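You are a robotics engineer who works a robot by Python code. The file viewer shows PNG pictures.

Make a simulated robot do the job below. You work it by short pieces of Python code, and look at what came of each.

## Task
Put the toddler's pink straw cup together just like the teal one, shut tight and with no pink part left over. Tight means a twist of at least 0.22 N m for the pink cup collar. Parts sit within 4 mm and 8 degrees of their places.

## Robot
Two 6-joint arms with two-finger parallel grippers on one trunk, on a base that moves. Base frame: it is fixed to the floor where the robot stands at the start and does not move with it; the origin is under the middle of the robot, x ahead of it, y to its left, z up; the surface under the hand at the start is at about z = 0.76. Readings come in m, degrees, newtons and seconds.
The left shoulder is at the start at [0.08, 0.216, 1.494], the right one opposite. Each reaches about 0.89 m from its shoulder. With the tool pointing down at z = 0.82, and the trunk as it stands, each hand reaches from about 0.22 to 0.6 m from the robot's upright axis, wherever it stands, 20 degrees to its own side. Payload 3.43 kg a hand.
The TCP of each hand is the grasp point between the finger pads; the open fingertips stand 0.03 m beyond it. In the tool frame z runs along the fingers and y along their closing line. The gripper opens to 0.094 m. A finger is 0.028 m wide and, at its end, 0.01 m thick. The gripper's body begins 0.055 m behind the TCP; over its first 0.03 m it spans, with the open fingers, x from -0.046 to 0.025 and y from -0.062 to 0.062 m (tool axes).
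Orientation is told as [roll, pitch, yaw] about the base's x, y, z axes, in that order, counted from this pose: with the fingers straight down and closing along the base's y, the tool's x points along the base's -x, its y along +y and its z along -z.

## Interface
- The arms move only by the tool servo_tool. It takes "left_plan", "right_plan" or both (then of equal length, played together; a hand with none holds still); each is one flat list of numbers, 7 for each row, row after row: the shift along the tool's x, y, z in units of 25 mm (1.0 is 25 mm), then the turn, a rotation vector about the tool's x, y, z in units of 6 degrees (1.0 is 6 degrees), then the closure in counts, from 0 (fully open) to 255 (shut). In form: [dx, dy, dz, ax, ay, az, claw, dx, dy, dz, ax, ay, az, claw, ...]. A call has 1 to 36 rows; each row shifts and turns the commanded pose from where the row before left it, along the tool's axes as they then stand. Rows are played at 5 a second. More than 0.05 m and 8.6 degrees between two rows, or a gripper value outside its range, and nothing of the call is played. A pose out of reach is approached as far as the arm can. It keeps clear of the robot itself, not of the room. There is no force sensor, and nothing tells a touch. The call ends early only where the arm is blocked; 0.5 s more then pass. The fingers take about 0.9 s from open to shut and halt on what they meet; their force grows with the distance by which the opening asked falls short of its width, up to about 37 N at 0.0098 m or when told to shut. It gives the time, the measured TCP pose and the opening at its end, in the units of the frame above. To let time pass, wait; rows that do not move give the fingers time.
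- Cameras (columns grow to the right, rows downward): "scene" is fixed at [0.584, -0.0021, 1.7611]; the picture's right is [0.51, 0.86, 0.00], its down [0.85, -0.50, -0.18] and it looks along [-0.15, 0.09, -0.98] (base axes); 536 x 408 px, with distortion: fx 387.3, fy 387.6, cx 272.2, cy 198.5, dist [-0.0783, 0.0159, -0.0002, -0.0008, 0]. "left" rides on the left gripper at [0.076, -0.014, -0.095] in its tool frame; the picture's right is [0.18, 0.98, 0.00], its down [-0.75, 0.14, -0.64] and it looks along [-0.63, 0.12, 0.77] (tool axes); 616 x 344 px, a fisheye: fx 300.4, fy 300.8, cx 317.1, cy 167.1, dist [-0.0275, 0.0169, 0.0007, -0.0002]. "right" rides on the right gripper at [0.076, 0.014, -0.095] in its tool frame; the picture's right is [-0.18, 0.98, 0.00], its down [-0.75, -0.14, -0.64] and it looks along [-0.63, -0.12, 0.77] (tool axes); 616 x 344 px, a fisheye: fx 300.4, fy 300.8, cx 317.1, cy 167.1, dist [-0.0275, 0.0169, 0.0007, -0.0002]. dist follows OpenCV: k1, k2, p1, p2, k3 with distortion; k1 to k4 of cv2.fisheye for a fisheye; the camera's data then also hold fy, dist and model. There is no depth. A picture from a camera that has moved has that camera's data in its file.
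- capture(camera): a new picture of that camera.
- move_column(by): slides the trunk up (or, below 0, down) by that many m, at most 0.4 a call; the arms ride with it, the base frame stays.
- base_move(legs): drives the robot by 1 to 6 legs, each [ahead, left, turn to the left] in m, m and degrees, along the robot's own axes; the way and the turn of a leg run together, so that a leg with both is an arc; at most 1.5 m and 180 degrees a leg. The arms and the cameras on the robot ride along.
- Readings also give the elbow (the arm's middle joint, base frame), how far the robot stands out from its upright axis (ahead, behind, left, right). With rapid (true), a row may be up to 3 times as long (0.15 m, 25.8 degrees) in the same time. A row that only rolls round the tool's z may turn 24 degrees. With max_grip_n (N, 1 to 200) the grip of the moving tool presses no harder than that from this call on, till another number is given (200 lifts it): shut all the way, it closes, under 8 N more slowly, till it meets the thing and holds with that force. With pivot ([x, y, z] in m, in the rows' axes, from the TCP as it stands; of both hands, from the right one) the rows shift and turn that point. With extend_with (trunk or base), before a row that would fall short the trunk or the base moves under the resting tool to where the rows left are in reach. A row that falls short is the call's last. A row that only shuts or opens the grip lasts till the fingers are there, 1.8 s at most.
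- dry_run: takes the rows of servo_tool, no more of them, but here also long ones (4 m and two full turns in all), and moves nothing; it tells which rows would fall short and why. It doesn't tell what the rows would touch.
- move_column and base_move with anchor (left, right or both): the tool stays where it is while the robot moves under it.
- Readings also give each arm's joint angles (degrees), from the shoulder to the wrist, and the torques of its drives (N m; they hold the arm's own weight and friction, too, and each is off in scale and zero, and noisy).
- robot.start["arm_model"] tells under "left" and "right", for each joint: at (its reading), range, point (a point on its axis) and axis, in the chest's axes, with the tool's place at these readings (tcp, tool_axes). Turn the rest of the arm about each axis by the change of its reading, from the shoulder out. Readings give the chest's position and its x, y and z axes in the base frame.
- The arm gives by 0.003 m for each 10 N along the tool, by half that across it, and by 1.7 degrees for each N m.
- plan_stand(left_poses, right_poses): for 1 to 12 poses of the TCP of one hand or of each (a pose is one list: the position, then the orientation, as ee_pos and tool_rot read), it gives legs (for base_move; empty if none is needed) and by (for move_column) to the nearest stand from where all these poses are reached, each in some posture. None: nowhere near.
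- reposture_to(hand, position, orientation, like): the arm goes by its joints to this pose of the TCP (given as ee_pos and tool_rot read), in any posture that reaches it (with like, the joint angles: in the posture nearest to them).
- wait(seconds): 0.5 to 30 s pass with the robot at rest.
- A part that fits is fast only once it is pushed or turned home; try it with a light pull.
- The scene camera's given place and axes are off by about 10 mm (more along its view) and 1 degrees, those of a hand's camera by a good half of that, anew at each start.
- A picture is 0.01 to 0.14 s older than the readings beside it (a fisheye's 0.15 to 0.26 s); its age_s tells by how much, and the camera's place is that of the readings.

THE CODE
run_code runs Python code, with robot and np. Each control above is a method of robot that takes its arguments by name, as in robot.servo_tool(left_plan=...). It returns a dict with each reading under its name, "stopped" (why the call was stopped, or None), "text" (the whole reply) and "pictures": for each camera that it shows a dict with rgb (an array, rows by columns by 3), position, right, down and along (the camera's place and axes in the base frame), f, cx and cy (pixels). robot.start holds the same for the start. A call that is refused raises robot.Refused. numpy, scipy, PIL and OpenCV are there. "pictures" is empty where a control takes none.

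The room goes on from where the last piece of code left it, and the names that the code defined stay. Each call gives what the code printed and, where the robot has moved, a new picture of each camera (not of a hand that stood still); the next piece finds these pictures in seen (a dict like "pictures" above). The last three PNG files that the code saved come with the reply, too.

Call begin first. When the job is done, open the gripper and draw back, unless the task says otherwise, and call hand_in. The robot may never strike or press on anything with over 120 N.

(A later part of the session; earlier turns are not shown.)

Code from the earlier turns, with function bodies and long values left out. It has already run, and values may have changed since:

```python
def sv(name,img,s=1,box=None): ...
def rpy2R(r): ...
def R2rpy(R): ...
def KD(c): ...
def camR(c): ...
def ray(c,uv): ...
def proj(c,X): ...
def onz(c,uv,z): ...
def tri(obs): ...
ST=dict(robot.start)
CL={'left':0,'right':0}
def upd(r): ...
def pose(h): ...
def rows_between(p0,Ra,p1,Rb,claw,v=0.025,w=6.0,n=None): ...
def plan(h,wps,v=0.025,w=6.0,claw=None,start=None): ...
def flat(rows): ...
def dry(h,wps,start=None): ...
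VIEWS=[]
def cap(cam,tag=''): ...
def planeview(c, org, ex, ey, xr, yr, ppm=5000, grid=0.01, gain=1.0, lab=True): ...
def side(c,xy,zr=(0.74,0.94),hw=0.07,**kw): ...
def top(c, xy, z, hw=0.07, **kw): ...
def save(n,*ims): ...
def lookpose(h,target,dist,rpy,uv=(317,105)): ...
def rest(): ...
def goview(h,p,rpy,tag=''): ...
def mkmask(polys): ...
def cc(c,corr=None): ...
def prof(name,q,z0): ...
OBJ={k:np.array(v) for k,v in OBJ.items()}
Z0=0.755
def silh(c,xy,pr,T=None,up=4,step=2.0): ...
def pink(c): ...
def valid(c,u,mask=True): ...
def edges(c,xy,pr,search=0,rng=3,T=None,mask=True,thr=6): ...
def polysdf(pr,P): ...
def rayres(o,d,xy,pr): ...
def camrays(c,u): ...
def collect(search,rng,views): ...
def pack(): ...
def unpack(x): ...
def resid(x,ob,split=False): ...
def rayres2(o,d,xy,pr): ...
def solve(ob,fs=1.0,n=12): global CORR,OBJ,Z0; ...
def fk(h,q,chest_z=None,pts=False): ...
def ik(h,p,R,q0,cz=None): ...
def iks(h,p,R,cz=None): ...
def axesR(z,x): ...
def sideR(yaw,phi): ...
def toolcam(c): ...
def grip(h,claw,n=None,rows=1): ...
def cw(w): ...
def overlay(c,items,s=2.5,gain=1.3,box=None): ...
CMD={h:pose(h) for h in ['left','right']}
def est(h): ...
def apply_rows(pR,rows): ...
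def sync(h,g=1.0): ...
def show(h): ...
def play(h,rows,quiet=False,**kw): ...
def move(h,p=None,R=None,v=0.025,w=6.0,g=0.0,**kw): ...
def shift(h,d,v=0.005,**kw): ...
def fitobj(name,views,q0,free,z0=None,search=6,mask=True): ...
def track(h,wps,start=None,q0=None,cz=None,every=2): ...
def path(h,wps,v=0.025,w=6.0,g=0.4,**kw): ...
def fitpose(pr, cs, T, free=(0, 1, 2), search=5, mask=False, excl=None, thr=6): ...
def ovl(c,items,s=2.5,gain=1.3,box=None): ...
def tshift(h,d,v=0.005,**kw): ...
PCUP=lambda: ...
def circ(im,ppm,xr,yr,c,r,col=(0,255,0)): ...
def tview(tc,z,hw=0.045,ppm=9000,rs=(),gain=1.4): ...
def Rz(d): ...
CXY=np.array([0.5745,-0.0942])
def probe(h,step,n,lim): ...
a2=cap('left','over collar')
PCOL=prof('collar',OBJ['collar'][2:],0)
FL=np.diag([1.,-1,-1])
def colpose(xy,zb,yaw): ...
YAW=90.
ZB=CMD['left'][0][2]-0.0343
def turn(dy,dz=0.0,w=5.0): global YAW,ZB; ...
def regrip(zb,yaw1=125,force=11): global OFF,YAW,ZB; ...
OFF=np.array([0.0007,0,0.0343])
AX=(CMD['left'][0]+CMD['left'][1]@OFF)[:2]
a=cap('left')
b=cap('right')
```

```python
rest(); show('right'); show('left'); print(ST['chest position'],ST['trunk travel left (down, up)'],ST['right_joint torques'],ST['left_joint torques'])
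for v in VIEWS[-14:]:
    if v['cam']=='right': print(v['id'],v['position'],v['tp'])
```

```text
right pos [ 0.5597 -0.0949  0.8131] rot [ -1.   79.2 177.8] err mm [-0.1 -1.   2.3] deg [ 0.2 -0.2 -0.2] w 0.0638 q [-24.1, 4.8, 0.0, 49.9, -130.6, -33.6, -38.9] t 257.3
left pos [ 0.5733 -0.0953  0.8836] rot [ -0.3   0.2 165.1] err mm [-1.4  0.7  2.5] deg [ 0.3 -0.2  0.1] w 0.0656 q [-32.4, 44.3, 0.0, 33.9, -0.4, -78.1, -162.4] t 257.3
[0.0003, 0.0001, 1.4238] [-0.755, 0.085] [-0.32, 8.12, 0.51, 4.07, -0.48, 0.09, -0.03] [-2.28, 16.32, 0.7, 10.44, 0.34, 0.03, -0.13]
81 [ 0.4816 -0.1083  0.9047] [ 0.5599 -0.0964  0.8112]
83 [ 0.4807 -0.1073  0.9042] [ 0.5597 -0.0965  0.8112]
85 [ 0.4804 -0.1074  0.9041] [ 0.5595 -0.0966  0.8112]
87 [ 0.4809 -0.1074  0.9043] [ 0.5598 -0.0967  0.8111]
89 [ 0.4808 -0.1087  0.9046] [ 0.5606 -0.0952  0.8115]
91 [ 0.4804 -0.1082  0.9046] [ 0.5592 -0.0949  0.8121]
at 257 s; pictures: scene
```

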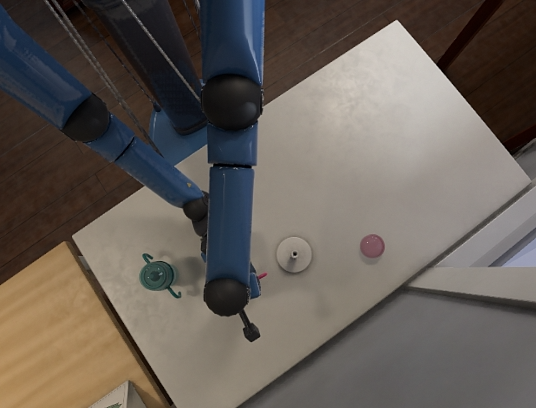

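```python
shift('left',(0,0,-0.0012),v=0.002)
grip('left',cw(0.078),rows=2); rest(); show('left'); show('right'); sync('left',0.8)
OFF=np.array([0,0,0.0343]); AX=np.array([0.5745,-0.0957]); YAW=-195
move('left',*colpose(AX,0.8475,YAW),v=0.002)
n=20; d=(105-YAW)/n
play('left',[[0,0,0,0,0,-d/6,CL['left']]]*n); YAW=105; ZB=0.8475
rest(); show('left'); print(ST['left_joint torques'],ST['right_joint torques'])
a=cap('left'); b=cap('right')
Tc=fitpose(PCOL,[toolcam(a)],((0,0,0.035),FL))
save('a.png',side(cc(b),CXY,zr=(0.80,0.90),hw=0.05,gain=1.4,ppm=7000),ovl(toolcam(a),[(Tc,PCOL)],s=2,box=(200,0,460,250)))
```

```text
left pos [ 0.5731 -0.0961  0.883 ] rot [ -0.3   0.1 165.1] err mm [-1.7 -0.1  3.1] deg [ 0.3 -0.2  0.1] w 0.0656 q [-32.4, 44.4, 0.0, 33.5, -0.3, -77.9, -162.4] t 257.7
left pos [ 0.573  -0.0961  0.8826] rot [ -0.3   0.  165.1] err mm [-1.7 -0.1  2.7] deg [ 0.3 -0.1  0.1] w 0.0778 q [-32.4, 44.6, 0.0, 33.0, -0.3, -77.7, -162.4] t 259.5
left pos [ 0.5729 -0.0963  0.8826] rot [ -0.3   0.1 165.1] err mm [-1.8 -0.3  2.7] deg [ 0.3 -0.1  0.1] w 0.0778 q [-32.4, 44.6, 0.0, 33.0, -0.3, -77.7, -162.4] t 260.0
right pos [ 0.5597 -0.0945  0.8117] rot [  0.3  78.7 179.2] err mm [-0.1 -0.6  0.9] deg [-0.1  0.3 -0.1] w 0.0638 q [-24.1, 4.9, 0.0, 49.8, -130.3, -33.2, -39.4] t 260.0
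left pos [ 0.5742 -0.0948  0.8828] rot [  0.2  -0.2 165.1] err mm [-0.3  0.9  1. ] deg [-0.1  0.2  0.1] w 0.0778 q [-32.1, 44.7, 0.0, 32.9, 0.2, -77.7, -162.8] t 260.5
left pos [ 0.5754 -0.095   0.8836] rot [  0.3   0.1 105.1] err mm [0.9 0.7 1.8] deg [-0.2  0.2  0.1] w 0.0778 q [-32.0, 45.2, 0.0, 32.1, 0.3, -77.4, 137.1] t 264.9
left pos [ 0.5749 -0.0948  0.883 ] rot [  0.3   0.1 105. ] err mm [0.4 0.9 1.2] deg [-0.2  0.3 -0. ] w 0.0778 q [-32.0, 45.1, 0.0, 32.1, 0.3, -77.4, 136.9] t 265.4
[-0.14, 13.89, 0.54, 8.11, -0.09, 0.03, -0.13] [0.99, 9.21, 0.54, 5.61, -0.39, -1.13, 0.13]
fit t [0.     0.     0.0354] axis [ 0.  0. -1.] n 137 med 0.17
at 265 s; pictures: scene, left, a.png
```

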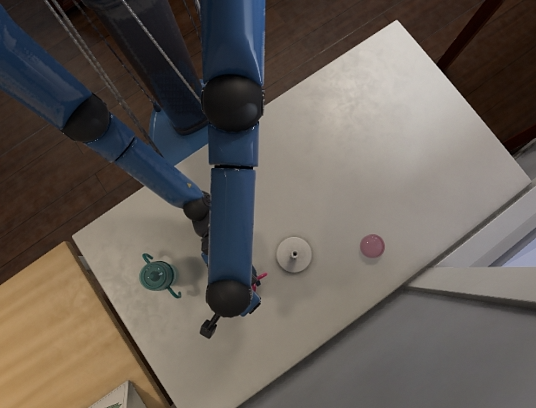

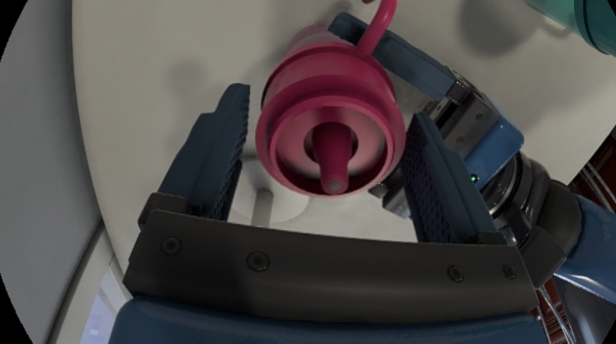

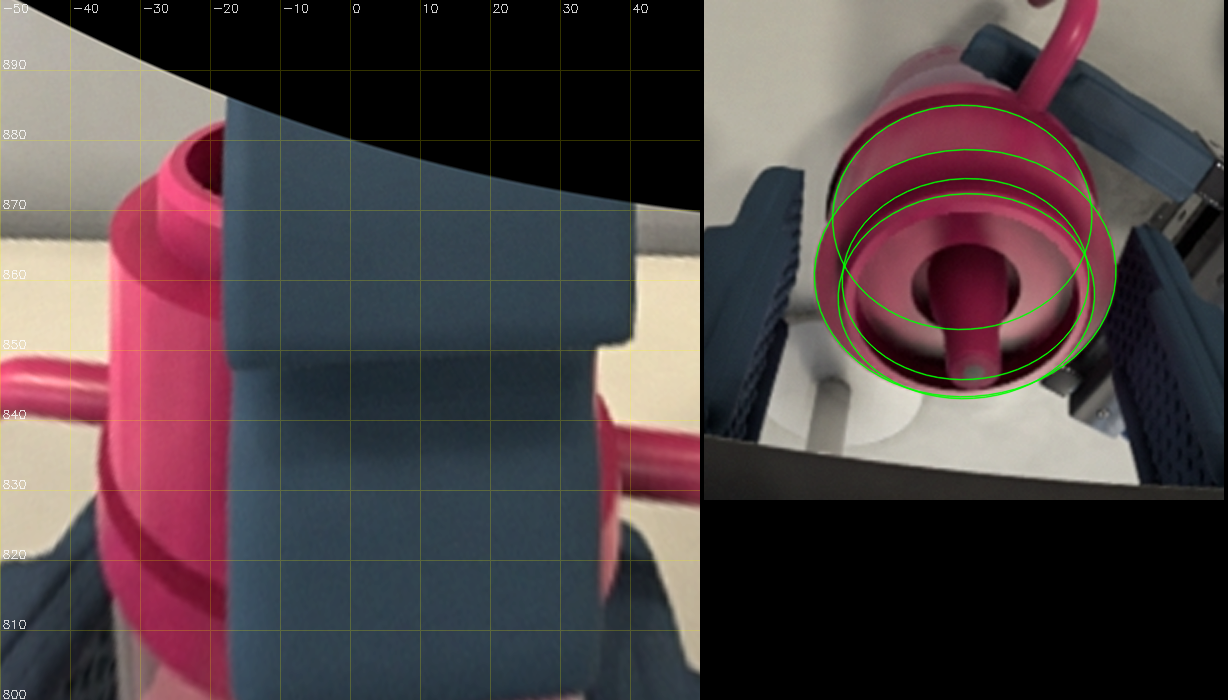

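```python
grip('left',255,11,rows=2)
turn(-4,-0.001)
for i in range(28):
    zb,t7=turn(-10,-0.00012)
    if abs(t7+0.07)>0.17: break
a=cap('left'); b=cap('right')
save('a.png',side(cc(b),CXY,zr=(0.80,0.90),hw=0.05,gain=1.4,ppm=7000),a['rgb'])
print(ST['left_joint angles'])
```

```text
left pos [ 0.5749 -0.0948  0.8837] rot [  0.    0.4 105. ] err mm [0.4 0.9 1.9] deg [-0.4 -0.1  0. ] w 0.0651 q [-32.0, 44.3, 0.0, 33.8, 0.3, -77.8, 137.0] t 267.0
yaw 101 cmd zb 0.8465 zb 0.8493 err [0.4 0.8 2.8] [-0.4 -0.   0.1] tq 12.89 6.8 J7 -0.15 w 0.0651 R 0.9 [-0.35, -1.11]
yaw 91 cmd zb 0.8464 zb 0.8491 err [0.8 0.5 2.7] [-0.3  0.2  0.3] tq 13.5 6.87 J7 -0.16 w 0.0651 R 0.68 [-0.53, -1.24]
yaw 81 cmd zb 0.8463 zb 0.8493 err [0.9 0.4 3. ] [-0.3  0.3 -0.1] tq 12.8 6.87 J7 -0.15 w 0.0651 R 0.61 [-0.38, -1.07]
yaw 71 cmd zb 0.8461 zb 0.8487 err [0.3 0.7 2.6] [-0.4  0.2  0.2] tq 13.27 7.0 J7 -0.16 w 0.0651 R 0.55 [-0.46, -1.08]
yaw 61 cmd zb 0.8460 zb 0.8489 err [0.8 0.7 2.9] [-0.3  0.1  0. ] tq 13.33 6.93 J7 -0.17 w 0.0651 R 0.29 [-0.54, -1.1]
yaw 51 cmd zb 0.8459 zb 0.8488 err [0.9 0.6 2.9] [-0.3  0.  -0.1] tq 13.42 6.86 J7 -0.13 w 0.0651 R 0.13 [-0.66, -1.19]
yaw 41 cmd zb 0.8458 zb 0.8488 err [0.  0.9 3. ] [-0.1  0.2 -0.1] tq 12.59 6.79 J7 0.02 w 0.0651 R 0.34 [-0.62, -1.51]
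yaw 31 cmd zb 0.8457 zb 0.8485 err [-0.2  0.6  2.8] [0.  0.2 0.4] tq 13.0 6.22 J7 -0.09 w 0.0651 R -0.03 [-0.74, -1.38]
yaw 21 cmd zb 0.8455 zb 0.8484 err [-0.2  0.7  2.9] [0.1 0.1 0.1] tq 13.06 6.62 J7 -0.13 w 0.0651 R 0.56 [-0.48, -1.14]
yaw 11 cmd zb 0.8454 zb 0.8487 err [-0.3  0.3  3.2] [-0.   0.  -0.1] tq 13.08 6.65 J7 -0.16 w 0.0651 R 0.37 [-0.78, -1.08]
yaw 1 cmd zb 0.8453 zb 0.8477 err [0.  1.1 2.4] [ 0.1  0.1 -0.1] tq 12.3 6.35 J7 -0.14 w 0.0651 R -0.28 [-0.68, -1.18]
yaw -9 cmd zb 0.8452 zb 0.8476 err [0.2 0.9 2.4] [0.1 0.2 0.1] tq 12.53 5.85 J7 -0.08 w 0.0651 R -0.28 [-0.77, -1.2]
yaw -19 cmd zb 0.8451 zb 0.8469 err [0.9 0.6 1.9] [-0.1 -0.2  0.2] tq 12.37 6.05 J7 -0.42 w 0.0651 R -0.35 [-0.71, -1.31]
[-32.1, 45.3, 0.0, 31.4, 0.0, -76.6, 13.3]
at 277 s; pictures: scene, left, a.png
```

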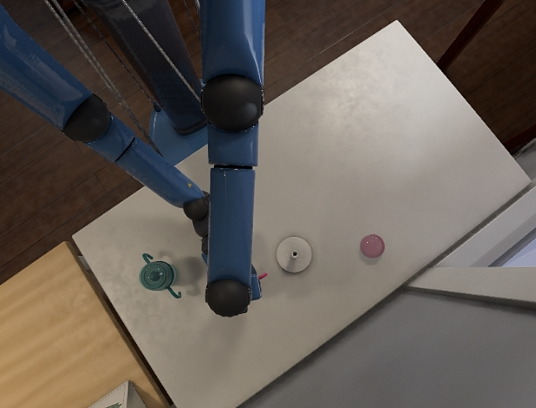

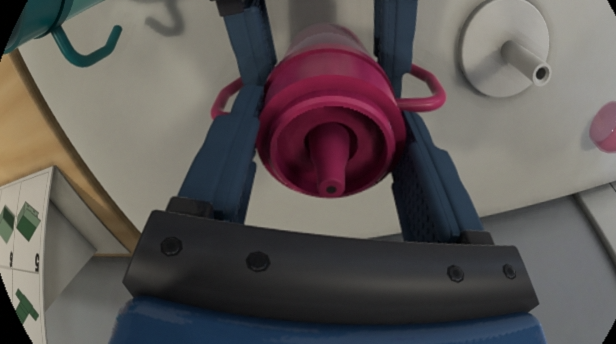

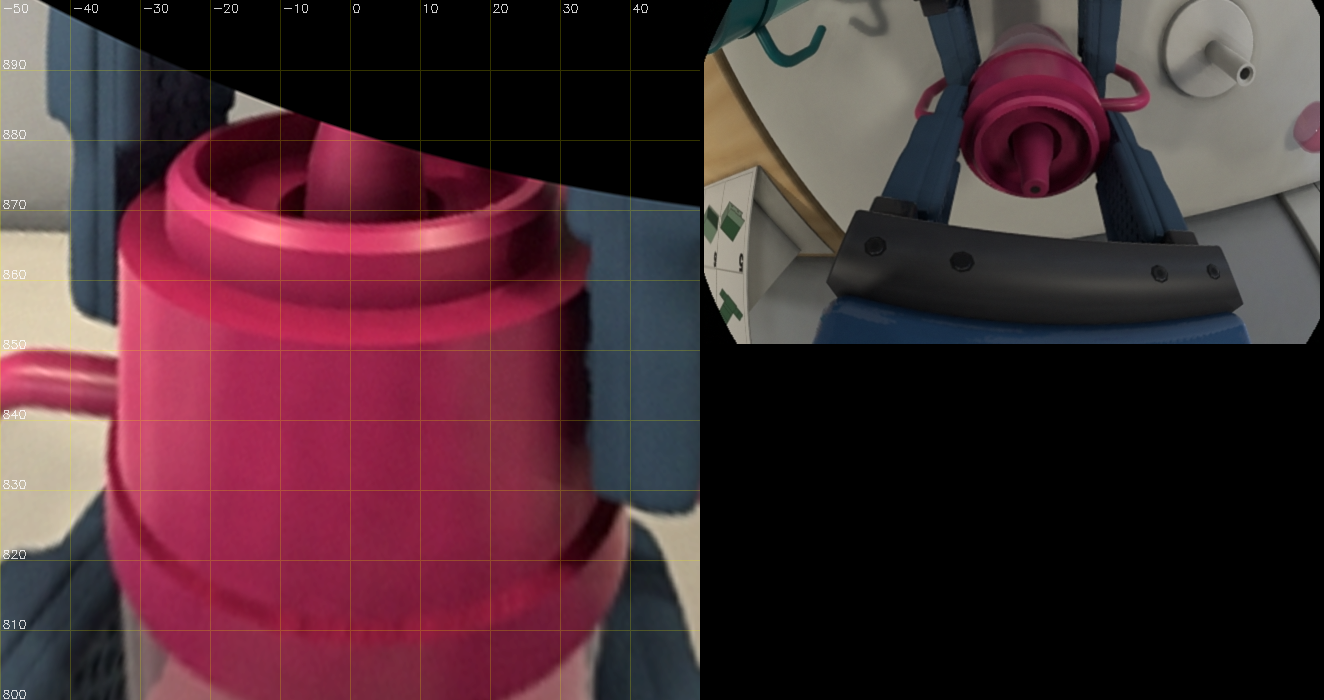

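```python
for i in range(8):
    zb,t7=turn(-2,0)
    if t7<-0.58: break
rest(); print(ST['left_joint torques'],ST['right_joint torques'])
a=cap('left'); b=cap('right')
save('a.png',side(cc(b),CXY,zr=(0.80,0.90),hw=0.05,gain=1.4,ppm=7000),a['rgb'])
```

```text
yaw -21 cmd zb 0.8451 zb 0.8469 err [0.9 0.7 1.9] [-0.2 -0.3  0.5] tq 12.22 5.68 J7 -0.44 w 0.0651 R -0.24 [-0.82, -1.28]
yaw -23 cmd zb 0.8451 zb 0.8472 err [1.  0.7 2.2] [-0.2 -0.3  0.5] tq 11.62 6.12 J7 -0.56 w 0.0651 R 0.21 [-0.54, -1.27]
yaw -25 cmd zb 0.8451 zb 0.8475 err [0.8 0.1 2.4] [-0.2 -0.3  0.6] tq 11.56 5.42 J7 -0.62 w 0.0651 R 0.19 [-0.93, -0.95]
[-1.31, 11.68, 0.55, 5.53, 0.06, 0.09, -0.58] [0.36, 9.0, 0.59, 6.34, -0.86, -0.92, 0.11]
at 278 s; pictures: scene, left, a.png
```

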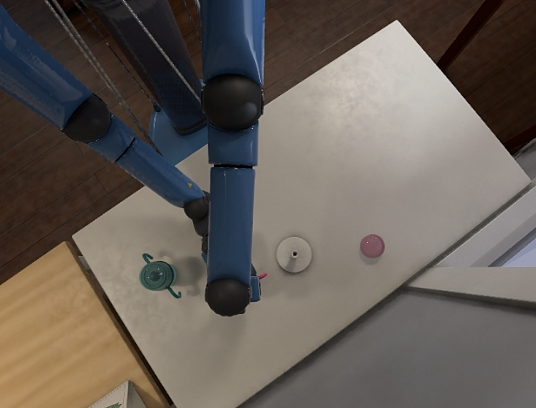

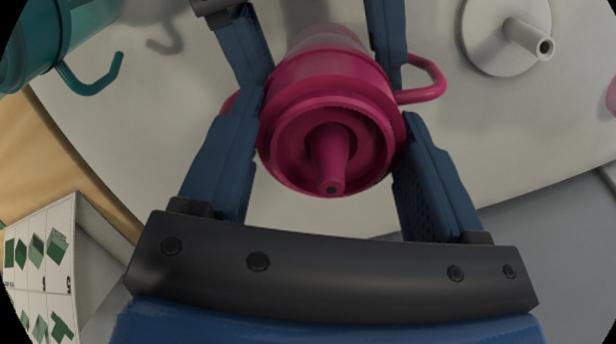

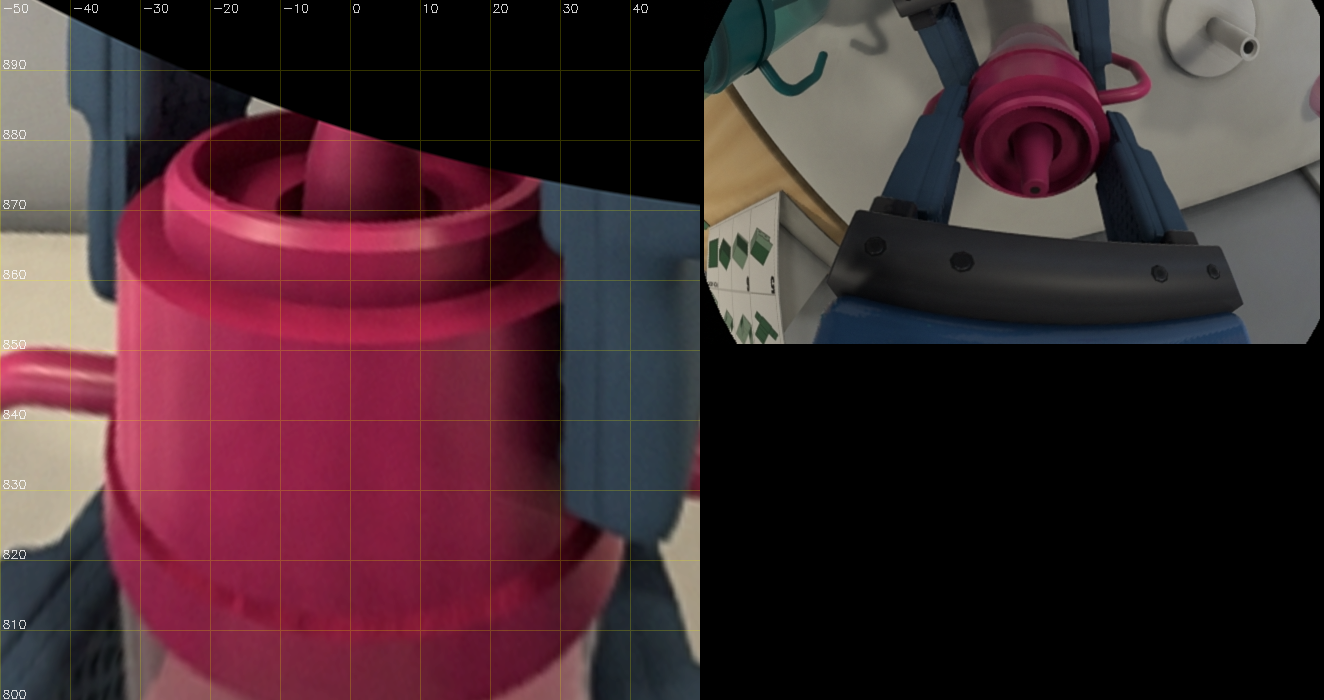

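```python
grip('left',cw(0.082),rows=2); rest(); print('free',ST['left_joint torques'])
sync('left',0.7)
shift('left',(0,0,0.075),v=0.012); rest(); a=cap('left','collar on'); b=cap('right','collar on')
CL['left']=0
path('left',[((0.60,0.05,0.96),(0,0,-20)),((0.62,0.16,0.92),(0,0,-15))])
grip('right',cw(0.075),rows=2)
r=upd(robot.move_column(by=-0.085,anchor='both')); print(r['stopped'],ST['chest position']); show('right'); show('left')
b2=cap('right')
save('a.png',side(cc(b),CXY,zr=(0.80,0.90),hw=0.05,gain=1.4,ppm=7000),side(cc(b2),CXY,zr=(0.80,0.90),hw=0.05,gain=1.4,ppm=7000))
```

```text
left pos [ 0.5748 -0.0958  0.8796] rot [  0.    0.1 -24.9] err mm [ 0.3 -0.1  0.2] deg [0.1 0.1 0.1] w 0.0822 q [-32.2, 46.1, 0.0, 29.6, 0.0, -75.8, 7.2] t 279.5
free [-0.06, 14.2, 0.55, 7.97, -0.1, -0.03, -0.06]
left pos [ 0.575  -0.0947  0.9541] rot [  0.    0.1 -24.9] err mm [-0.   1.1 -0.4] deg [0.  0.  0.1] w 0.0822 q [-32.1, 40.9, 0.0, 53.1, 0.0, -94.1, 7.2] t 281.7
left pos [0.6206 0.1596 0.9189] rot [ -0.3  -0.1 -14.9] err mm [ 0.6 -0.4 -1.1] deg [-0.4  0.   0.1] w 0.0937 q [-5.8, 32.0, 0.0, 62.5, 0.3, -94.5, -9.1] t 285.0
right pos [ 0.5602 -0.0947  0.8122] rot [  0.7  78.8 179.7] err mm [ 0.4 -0.7  1.4] deg [-0.1  0.2  0. ] w 0.0747 q [-24.1, 4.8, 0.0, 50.0, -130.3, -33.1, -39.6] t 286.0
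None [0.0, -0.0008, 1.3386]
right pos [ 0.5601 -0.0954  0.8126] rot [  0.3  78.7 179.3] err mm [ 0.3 -1.4  1.7] deg [-0.1  0.3  0. ] w 0.0747 q [-24.0, -4.3, 0.0, 78.6, -97.2, -24.7, -76.9] t 288.0
left pos [0.6211 0.1598 0.9201] rot [ -0.2  -0.2 -14.8] err mm [ 0.9 -0.   0.5] deg [-0.1 -0.1  0.1] w 0.0937 q [-5.8, 33.5, 0.0, 75.5, 0.2, -108.9, -9.0] t 288.0
at 288 s; pictures: scene, right, left, a.png
```

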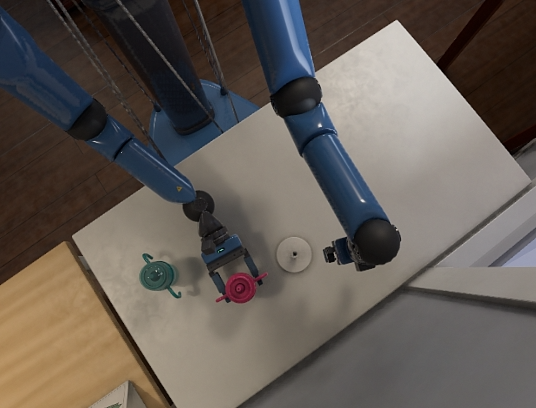

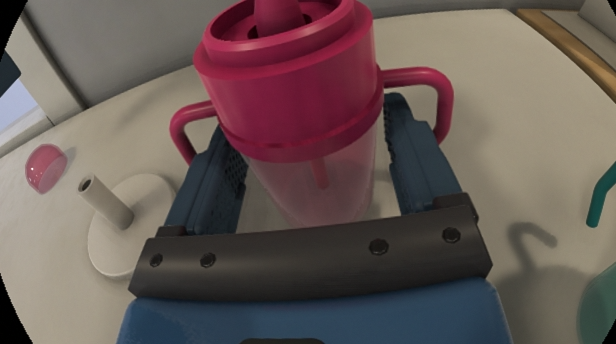

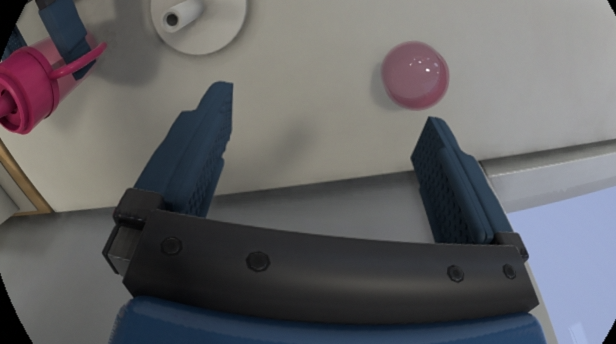

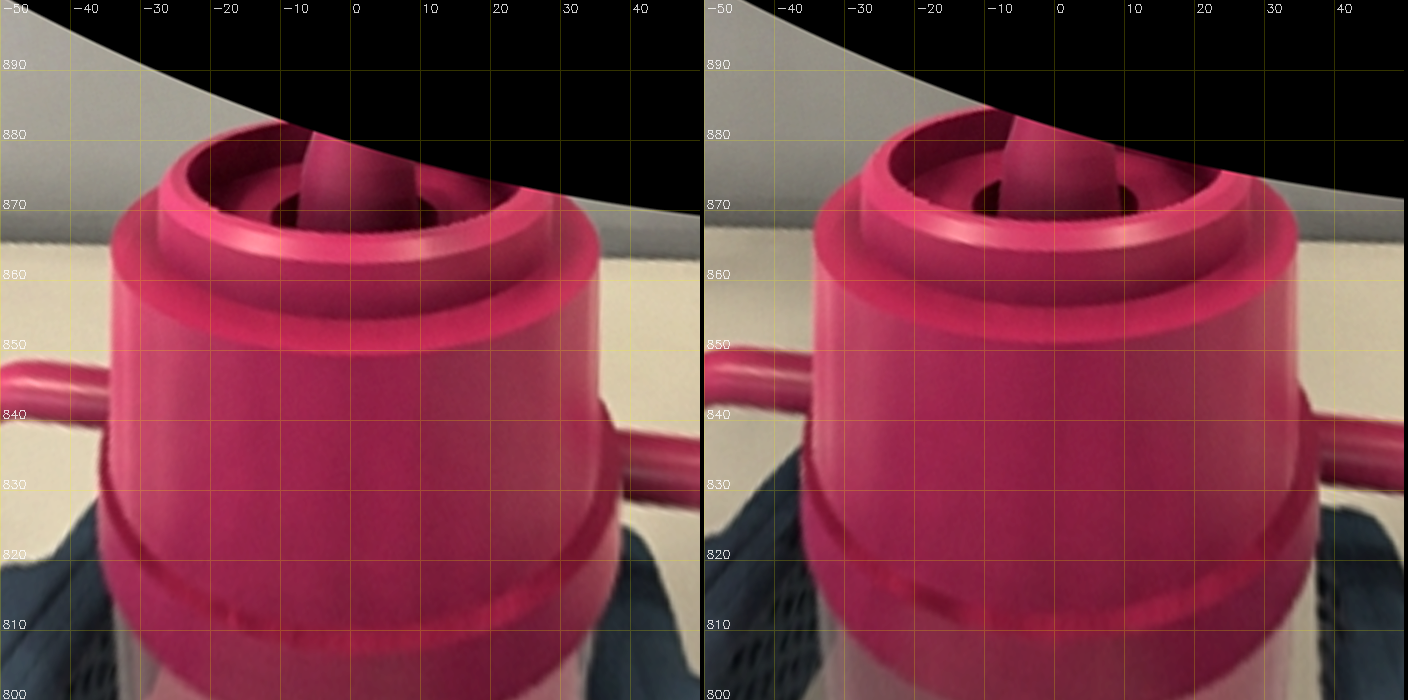

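```python
sync('right',0.6); sync('left',0.6)
grip('right',255,25,rows=2)
dry('left',[((0.6498,0.2383,0.86),(0,0,-15)),((0.6498,0.2383,0.795),None)],start=CMD['left'])
move('left',(0.6498,0.2383,0.86),(0,0,-15),g=0.4); rest(); a=cap('left','over cap')
q=fitobj('cap',[a],OBJ['cap'],[0,1])
move('left',(q[0],q[1],0.815),None,v=0.01,g=0.3); rest(); a2=cap('left','over cap')
PCAP=prof('cap',OBJ['cap'][2:],0)
Tc=fitpose(PCAP,[toolcam(a2)],((0,0,0.815-Z0),FL),mask=True,thr=4)
Tc=fitpose(PCAP,[toolcam(a2)],((0,0,est('left')[0][2]-Z0),FL),free=(0,1),mask=True,thr=4)
save('a.png',ovl(toolcam(a2),[(Tc,PCAP)]))
```

```text
right pos [ 0.56   -0.0951  0.8118] rot [  0.6  78.7 179.6] err mm [ 0.  -0.3 -0.1] deg [-0.1  0.1 -0. ] w 0.064 q [-24.1, -4.2, 0.0, 78.3, -97.5, -24.9, -76.6] t 289.3
every row is in reach
left pos [0.649  0.2376 0.8595] rot [  0.2  -0.  -14.9] err mm [-0.8 -0.7 -0.5] deg [ 0.2 -0.1  0.1] w 0.0937 q [2.2, 37.5, 0.0, 57.5, -0.1, -94.9, -17.1] t 290.8
none 101
Traceback (most recent call last):
  File "code57", line 6, in <module>
    q=fitobj('cap',[a],OBJ['cap'],[0,1])
  File "code18", line 13, in fitobj
    O=np.vstack(O);D=np.vstack(D)
ValueError: need at least one array to concatenate
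at 291 s; pictures: scene, right, left
```

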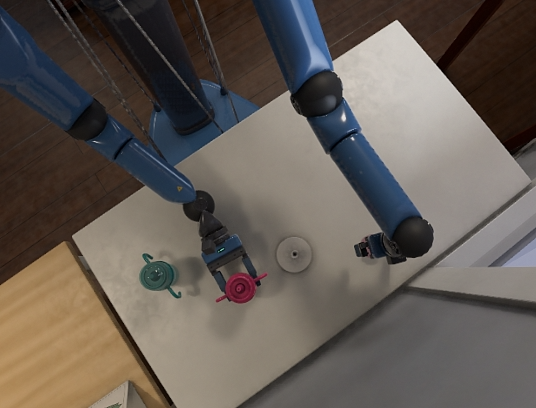

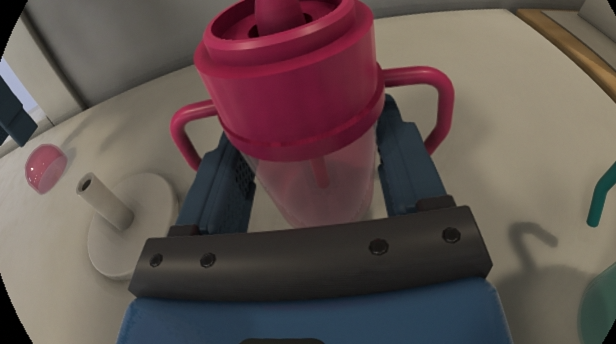

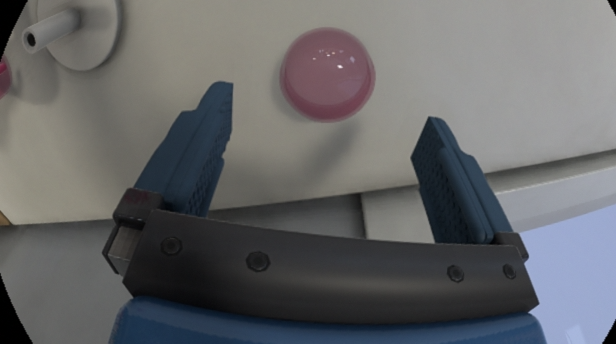

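```python
move('left',(0.6498,0.2383,0.815),None,v=0.01,g=0.3); rest(); a2=cap('left','over cap'); show('left')
PCAP=prof('cap',OBJ['cap'][2:],0); zt=est('left')[0][2]
save('a.png',tview(toolcam(a2),zt-Z0,rs=[0.03],ppm=7000),tview(toolcam(a2),zt-Z0-0.015,rs=[0.03],ppm=7000))
save('b.png',side(cc(VIEWS[8]),OBJ['cap'][:2],zr=(0.74,0.81),hw=0.045,ppm=9000,gain=1.3),side(cc(VIEWS[5]),(0.455,-0.251),zr=(0.83,0.92),hw=0.045,ppm=9000,gain=1.5))
```

```text
left pos [0.6485 0.2388 0.8148] rot [  0.2   0.  -15. ] err mm [-1.3  0.5 -0.2] deg [ 0.1  0.  -0. ] w 0.0937 q [2.3, 38.6, 0.0, 47.4, -0.1, -86.0, -17.3] t 292.7
left pos [0.6485 0.2388 0.8148] rot [  0.2   0.  -15. ] err mm [-0.9  0.4 -0.1] deg [ 0.1  0.  -0. ] w 0.0937 q [2.3, 38.6, 0.0, 47.4, -0.1, -86.0, -17.3] t 293.2
at 293 s; pictures: scene, left, a.png, b.png
```

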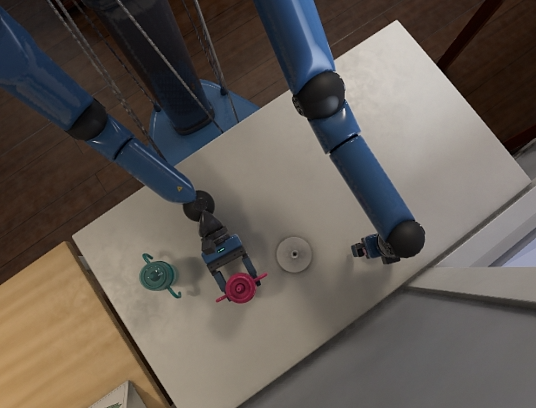

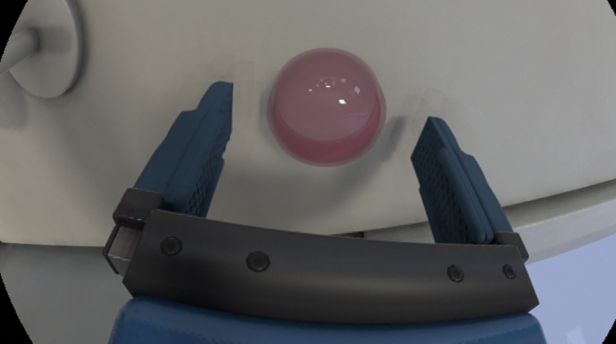

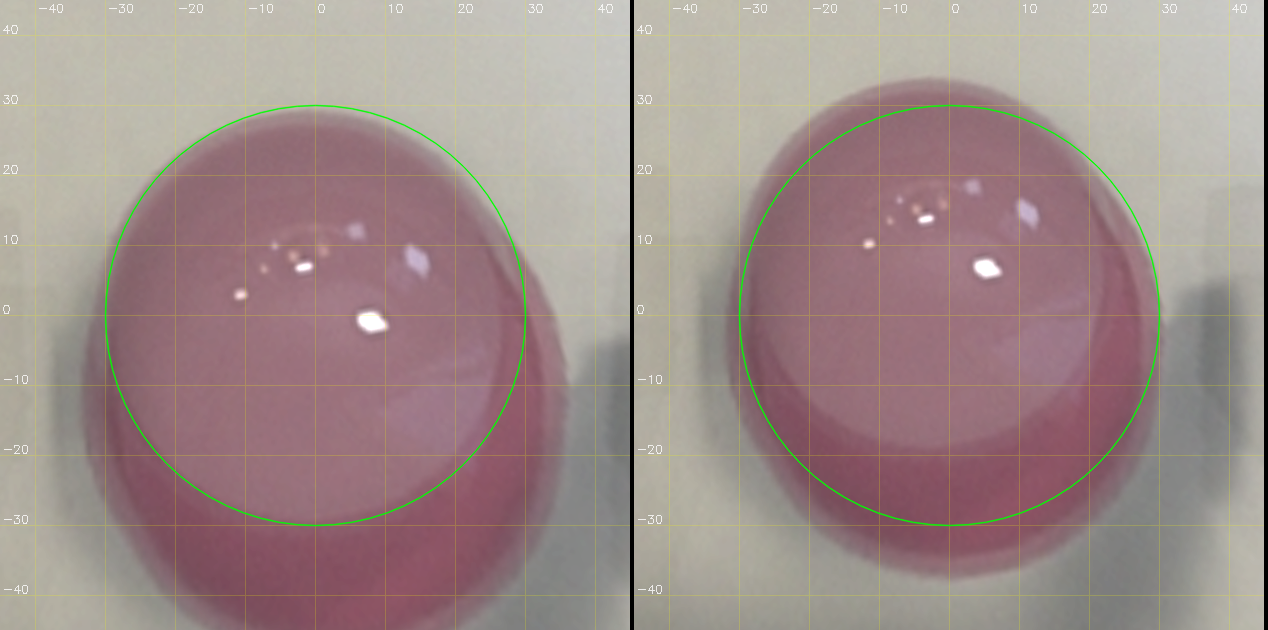

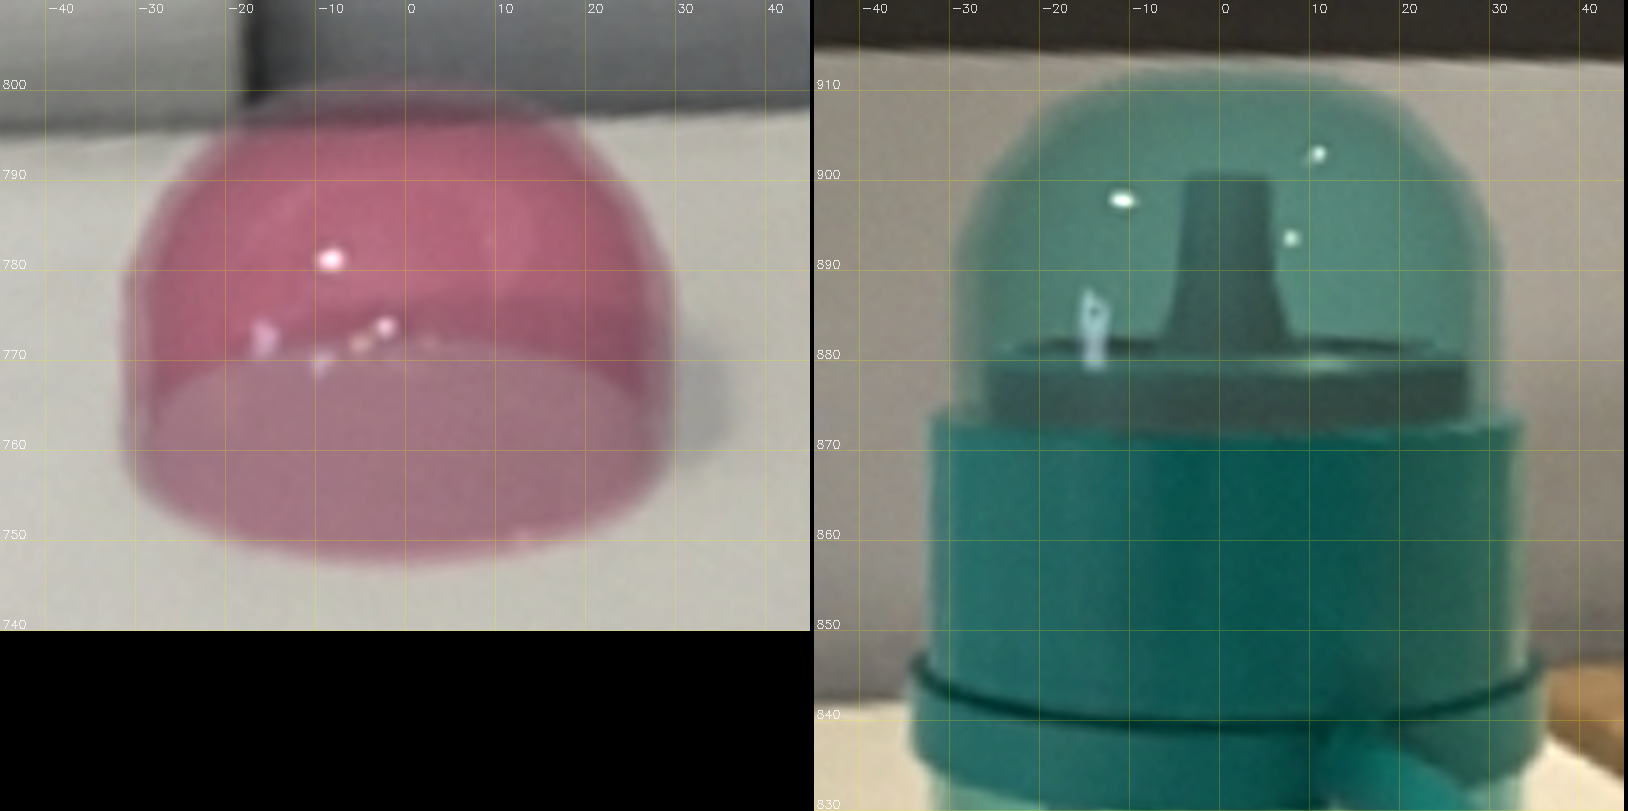

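```python
tshift('left',(-0.0008,-0.001,0.0195),v=0.005); rest(); show('left')
grip('left',255,25,rows=2); rest(); show('left'); CZ=est('left')[0][2]-Z0; print(CZ)
shift('left',(0,0,0.04),v=0.01); rest(); a=cap('left','cap held')
save('a.png',tview(toolcam(a),CZ,rs=[0.0305],ppm=9000))
wl=[((0.64,0.18,0.91),(0,0,-30)),((0.60,0.02,0.955),(0,0,-70)),((0.5748,-0.0955,0.955),(0,0,-90))]
track('left',wl,every=4); dry('left',wl,start=CMD['left'])
```

```text
left pos [0.6498 0.2369 0.7965] rot [  0.2   0.  -15. ] err mm [-0.2 -0.4  1. ] deg [ 0.1 -0.   0. ] w 0.0937 q [2.1, 40.3, 0.0, 40.8, -0.1, -81.1, -17.0] t 294.3
left pos [0.6499 0.2369 0.7967] rot [  0.2  -0.  -15. ] err mm [-0.  -0.4  1.2] deg [ 0.1 -0.   0. ] w 0.0937 q [2.1, 40.3, 0.0, 40.9, -0.1, -81.1, -17.0] t 294.8
left pos [0.6499 0.2376 0.7967] rot [  0.1   0.1 -15. ] err mm [-0.   0.2  1.2] deg [0.1 0.1 0. ] w 0.0594 q [2.2, 40.5, 0.0, 40.5, -0.1, -81.1, -17.1] t 296.8
left pos [0.6499 0.2376 0.7967] rot [  0.1   0.1 -15. ] err mm [-0.   0.2  1.2] deg [0.1 0.1 0. ] w 0.0594 q [2.2, 40.5, 0.0, 40.5, -0.1, -81.1, -17.1] t 297.3
0.03550239487390372
left pos [0.6504 0.2367 0.8354] rot [  0.1   0.1 -14.9] err mm [ 0.5 -0.6 -0. ] deg [0.1 0.  0. ] w 0.0594 q [2.1, 38.3, 0.0, 51.7, -0.1, -90.1, -17.0] t 298.8
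0 [0.647 0.223 0.854] [  1  37   0  57   0 -94 -20] 0.0
4 [0.634 0.157 0.916] [  -6   36    0   70    0 -106  -30] 0.0
8 [0.611 0.066 0.942] [ -16   36    0   75    0 -111  -43] 0.0
12 [ 0.59  -0.026  0.955] [ -25   39    0   73    0 -111  -53] 0.0
15 [ 0.575 -0.096  0.955] [ -32   42    0   66    0 -108  -58] 0.0
every row is in reach
at 299 s; pictures: scene, left, a.png
```

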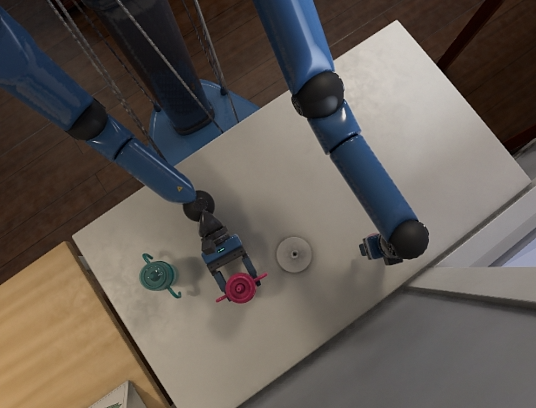

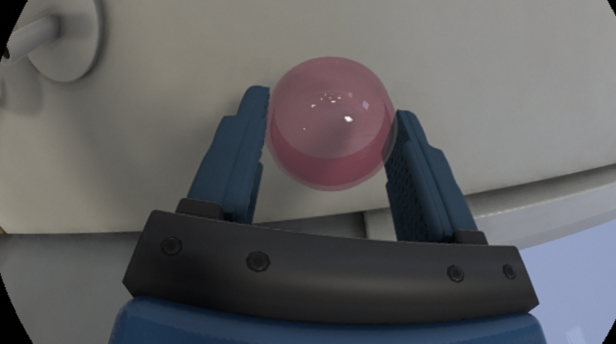

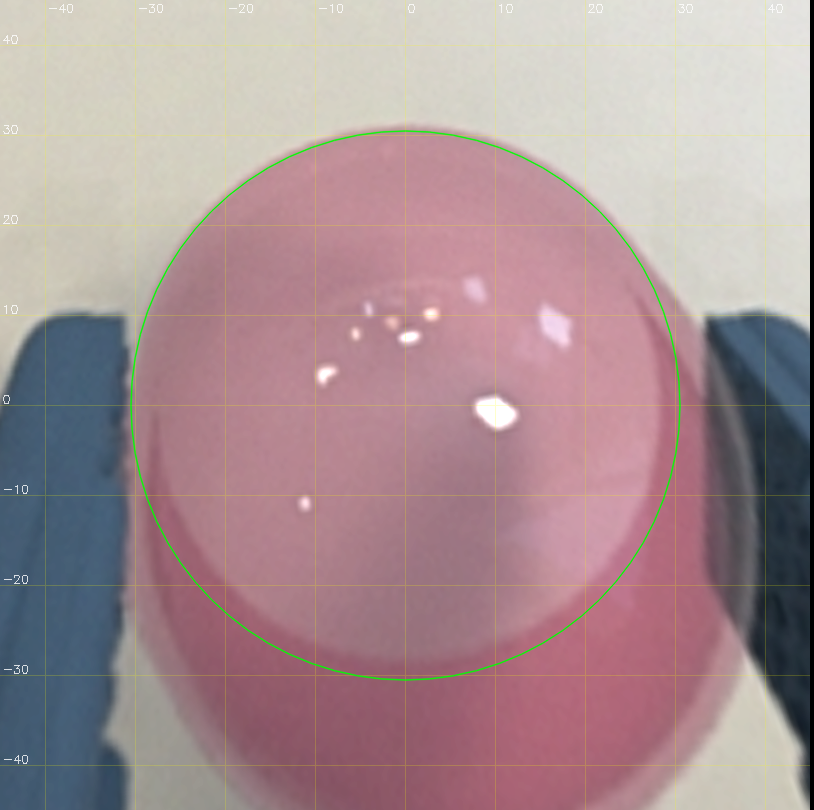

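```python
path('left',wl,g=0.5); rest()
move('left',(0.5748,-0.0955,0.920),None,v=0.006); rest(); show('left'); a=cap('left'); b=cap('right'); zt=est('left')[0][2]
save('a.png',tview(toolcam(a),zt-0.8725,rs=[0.0329,0.0268],ppm=9000),side(cc(b),CXY,zr=(0.82,0.91),hw=0.05,gain=1.4,ppm=9000))
```

```text
left pos [ 0.5738 -0.0947  0.9536] rot [ -0.1  -0.2 -90.2] err mm [-1.   0.8 -1.4] deg [-0.2  0.1 -0.2] w 0.0594 q [-32.0, 42.0, 0.0, 66.3, 0.3, -108.2, -58.1] t 302.8
left pos [ 0.5738 -0.0968  0.919 ] rot [ -0.2  -0.2 -90.1] err mm [-1.  -1.3 -1. ] deg [-0.1  0.2 -0. ] w 0.0594 q [-32.1, 41.2, 0.0, 61.5, 0.3, -102.8, -57.9] t 304.9
left pos [ 0.5739 -0.0969  0.9193] rot [ -0.1  -0.3 -90.1] err mm [-0.9 -1.4 -0.7] deg [-0.2  0.1 -0. ] w 0.0594 q [-32.1, 41.2, 0.0, 61.6, 0.3, -102.8, -57.9] t 305.4
at 305 s; pictures: scene, left, a.png
```

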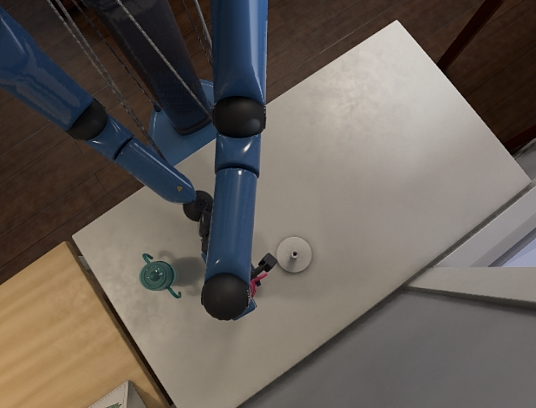

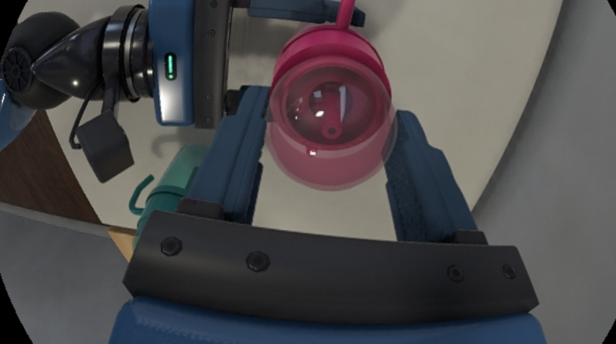

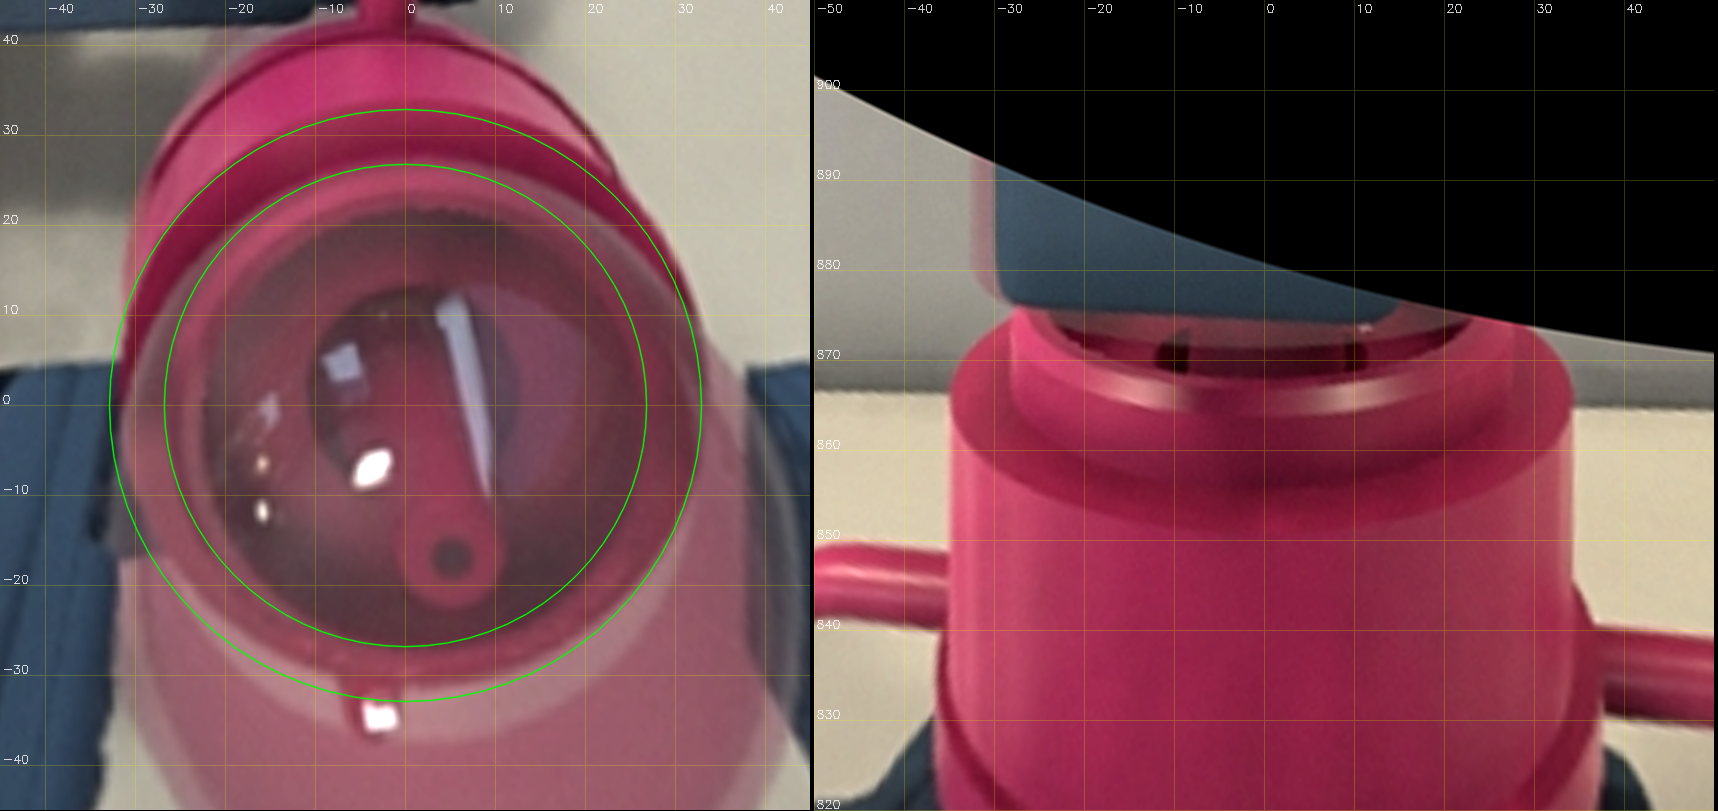

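```python
tshift('left',(0.0002,0.0006,0.002),v=0.002); rest(); print(ST['left_joint torques'])
probe('left',0.0015,10,0.003)
a=cap('left'); b=cap('right'); zt=est('left')[0][2]; print('cap bottom',zt-CZ)
save('a.png',tview(toolcam(a),CZ,rs=[0.0305],ppm=9000),side(cc(b),CXY,zr=(0.82,0.91),hw=0.05,gain=1.4,ppm=9000))
```

```text
left pos [ 0.5752 -0.0957  0.9169] rot [ -0.1  -0.3 -90.1] err mm [-0.2 -0.4 -1.1] deg [-0.2  0.  -0. ] w 0.0594 q [-32.0, 41.2, 0.0, 61.2, 0.3, -102.3, -58.0] t 306.2
[-0.07, 14.12, 0.64, 8.67, -0.11, -0.02, -0.06]
cmd z 0.9165 z 0.9163 err [-0.  -0.5 -0.2] [-0.04, 13.63, 0.57, 8.69, -0.12, -0.01, -0.07] 0.0594
cmd z 0.9150 z 0.9136 err [-0.3 -1.2 -1.4] [-0.07, 13.71, 0.6, 8.84, -0.12, -0.02, -0.08] 0.0594
cmd z 0.9135 z 0.9135 err [ 0.  -1.4  0. ] [0.0, 13.84, 0.65, 8.73, -0.1, -0.02, -0.07] 0.0594
cmd z 0.9120 z 0.9124 err [ 0.7 -1.1  0.4] [0.01, 13.77, 0.64, 8.74, -0.1, -0.01, -0.06] 0.0594
cmd z 0.9105 z 0.9112 err [ 0.8 -0.8  0.7] [-0.06, 13.85, 0.5, 8.82, -0.1, 0.01, -0.08] 0.0594
cmd z 0.9090 z 0.9103 err [ 0.3 -1.2  1.3] [-0.1, 13.9, 0.58, 8.64, -0.11, 0.0, -0.05] 0.0594
cmd z 0.9075 z 0.9089 err [ 0.9 -1.2  1.4] [-0.07, 13.84, 0.59, 8.7, -0.11, -0.01, -0.06] 0.0594
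cmd z 0.9060 z 0.9072 err [ 0.3 -0.3  1.2] [-0.05, 14.22, 0.53, 8.51, -0.12, 0.0, -0.07] 0.0594
cmd z 0.9045 z 0.9065 err [ 0.2 -0.1  2. ] [-0.11, 12.61, 0.54, 8.03, -0.08, 0.06, -0.07] 0.0594
cmd z 0.9030 z 0.9058 err [ 0.1 -0.   2.8] [-0.15, 11.65, 0.52, 6.91, -0.1, 0.33, -0.07] 0.0594
cap bottom 0.8702993837782202
at 316 s; pictures: scene, left, a.png
```

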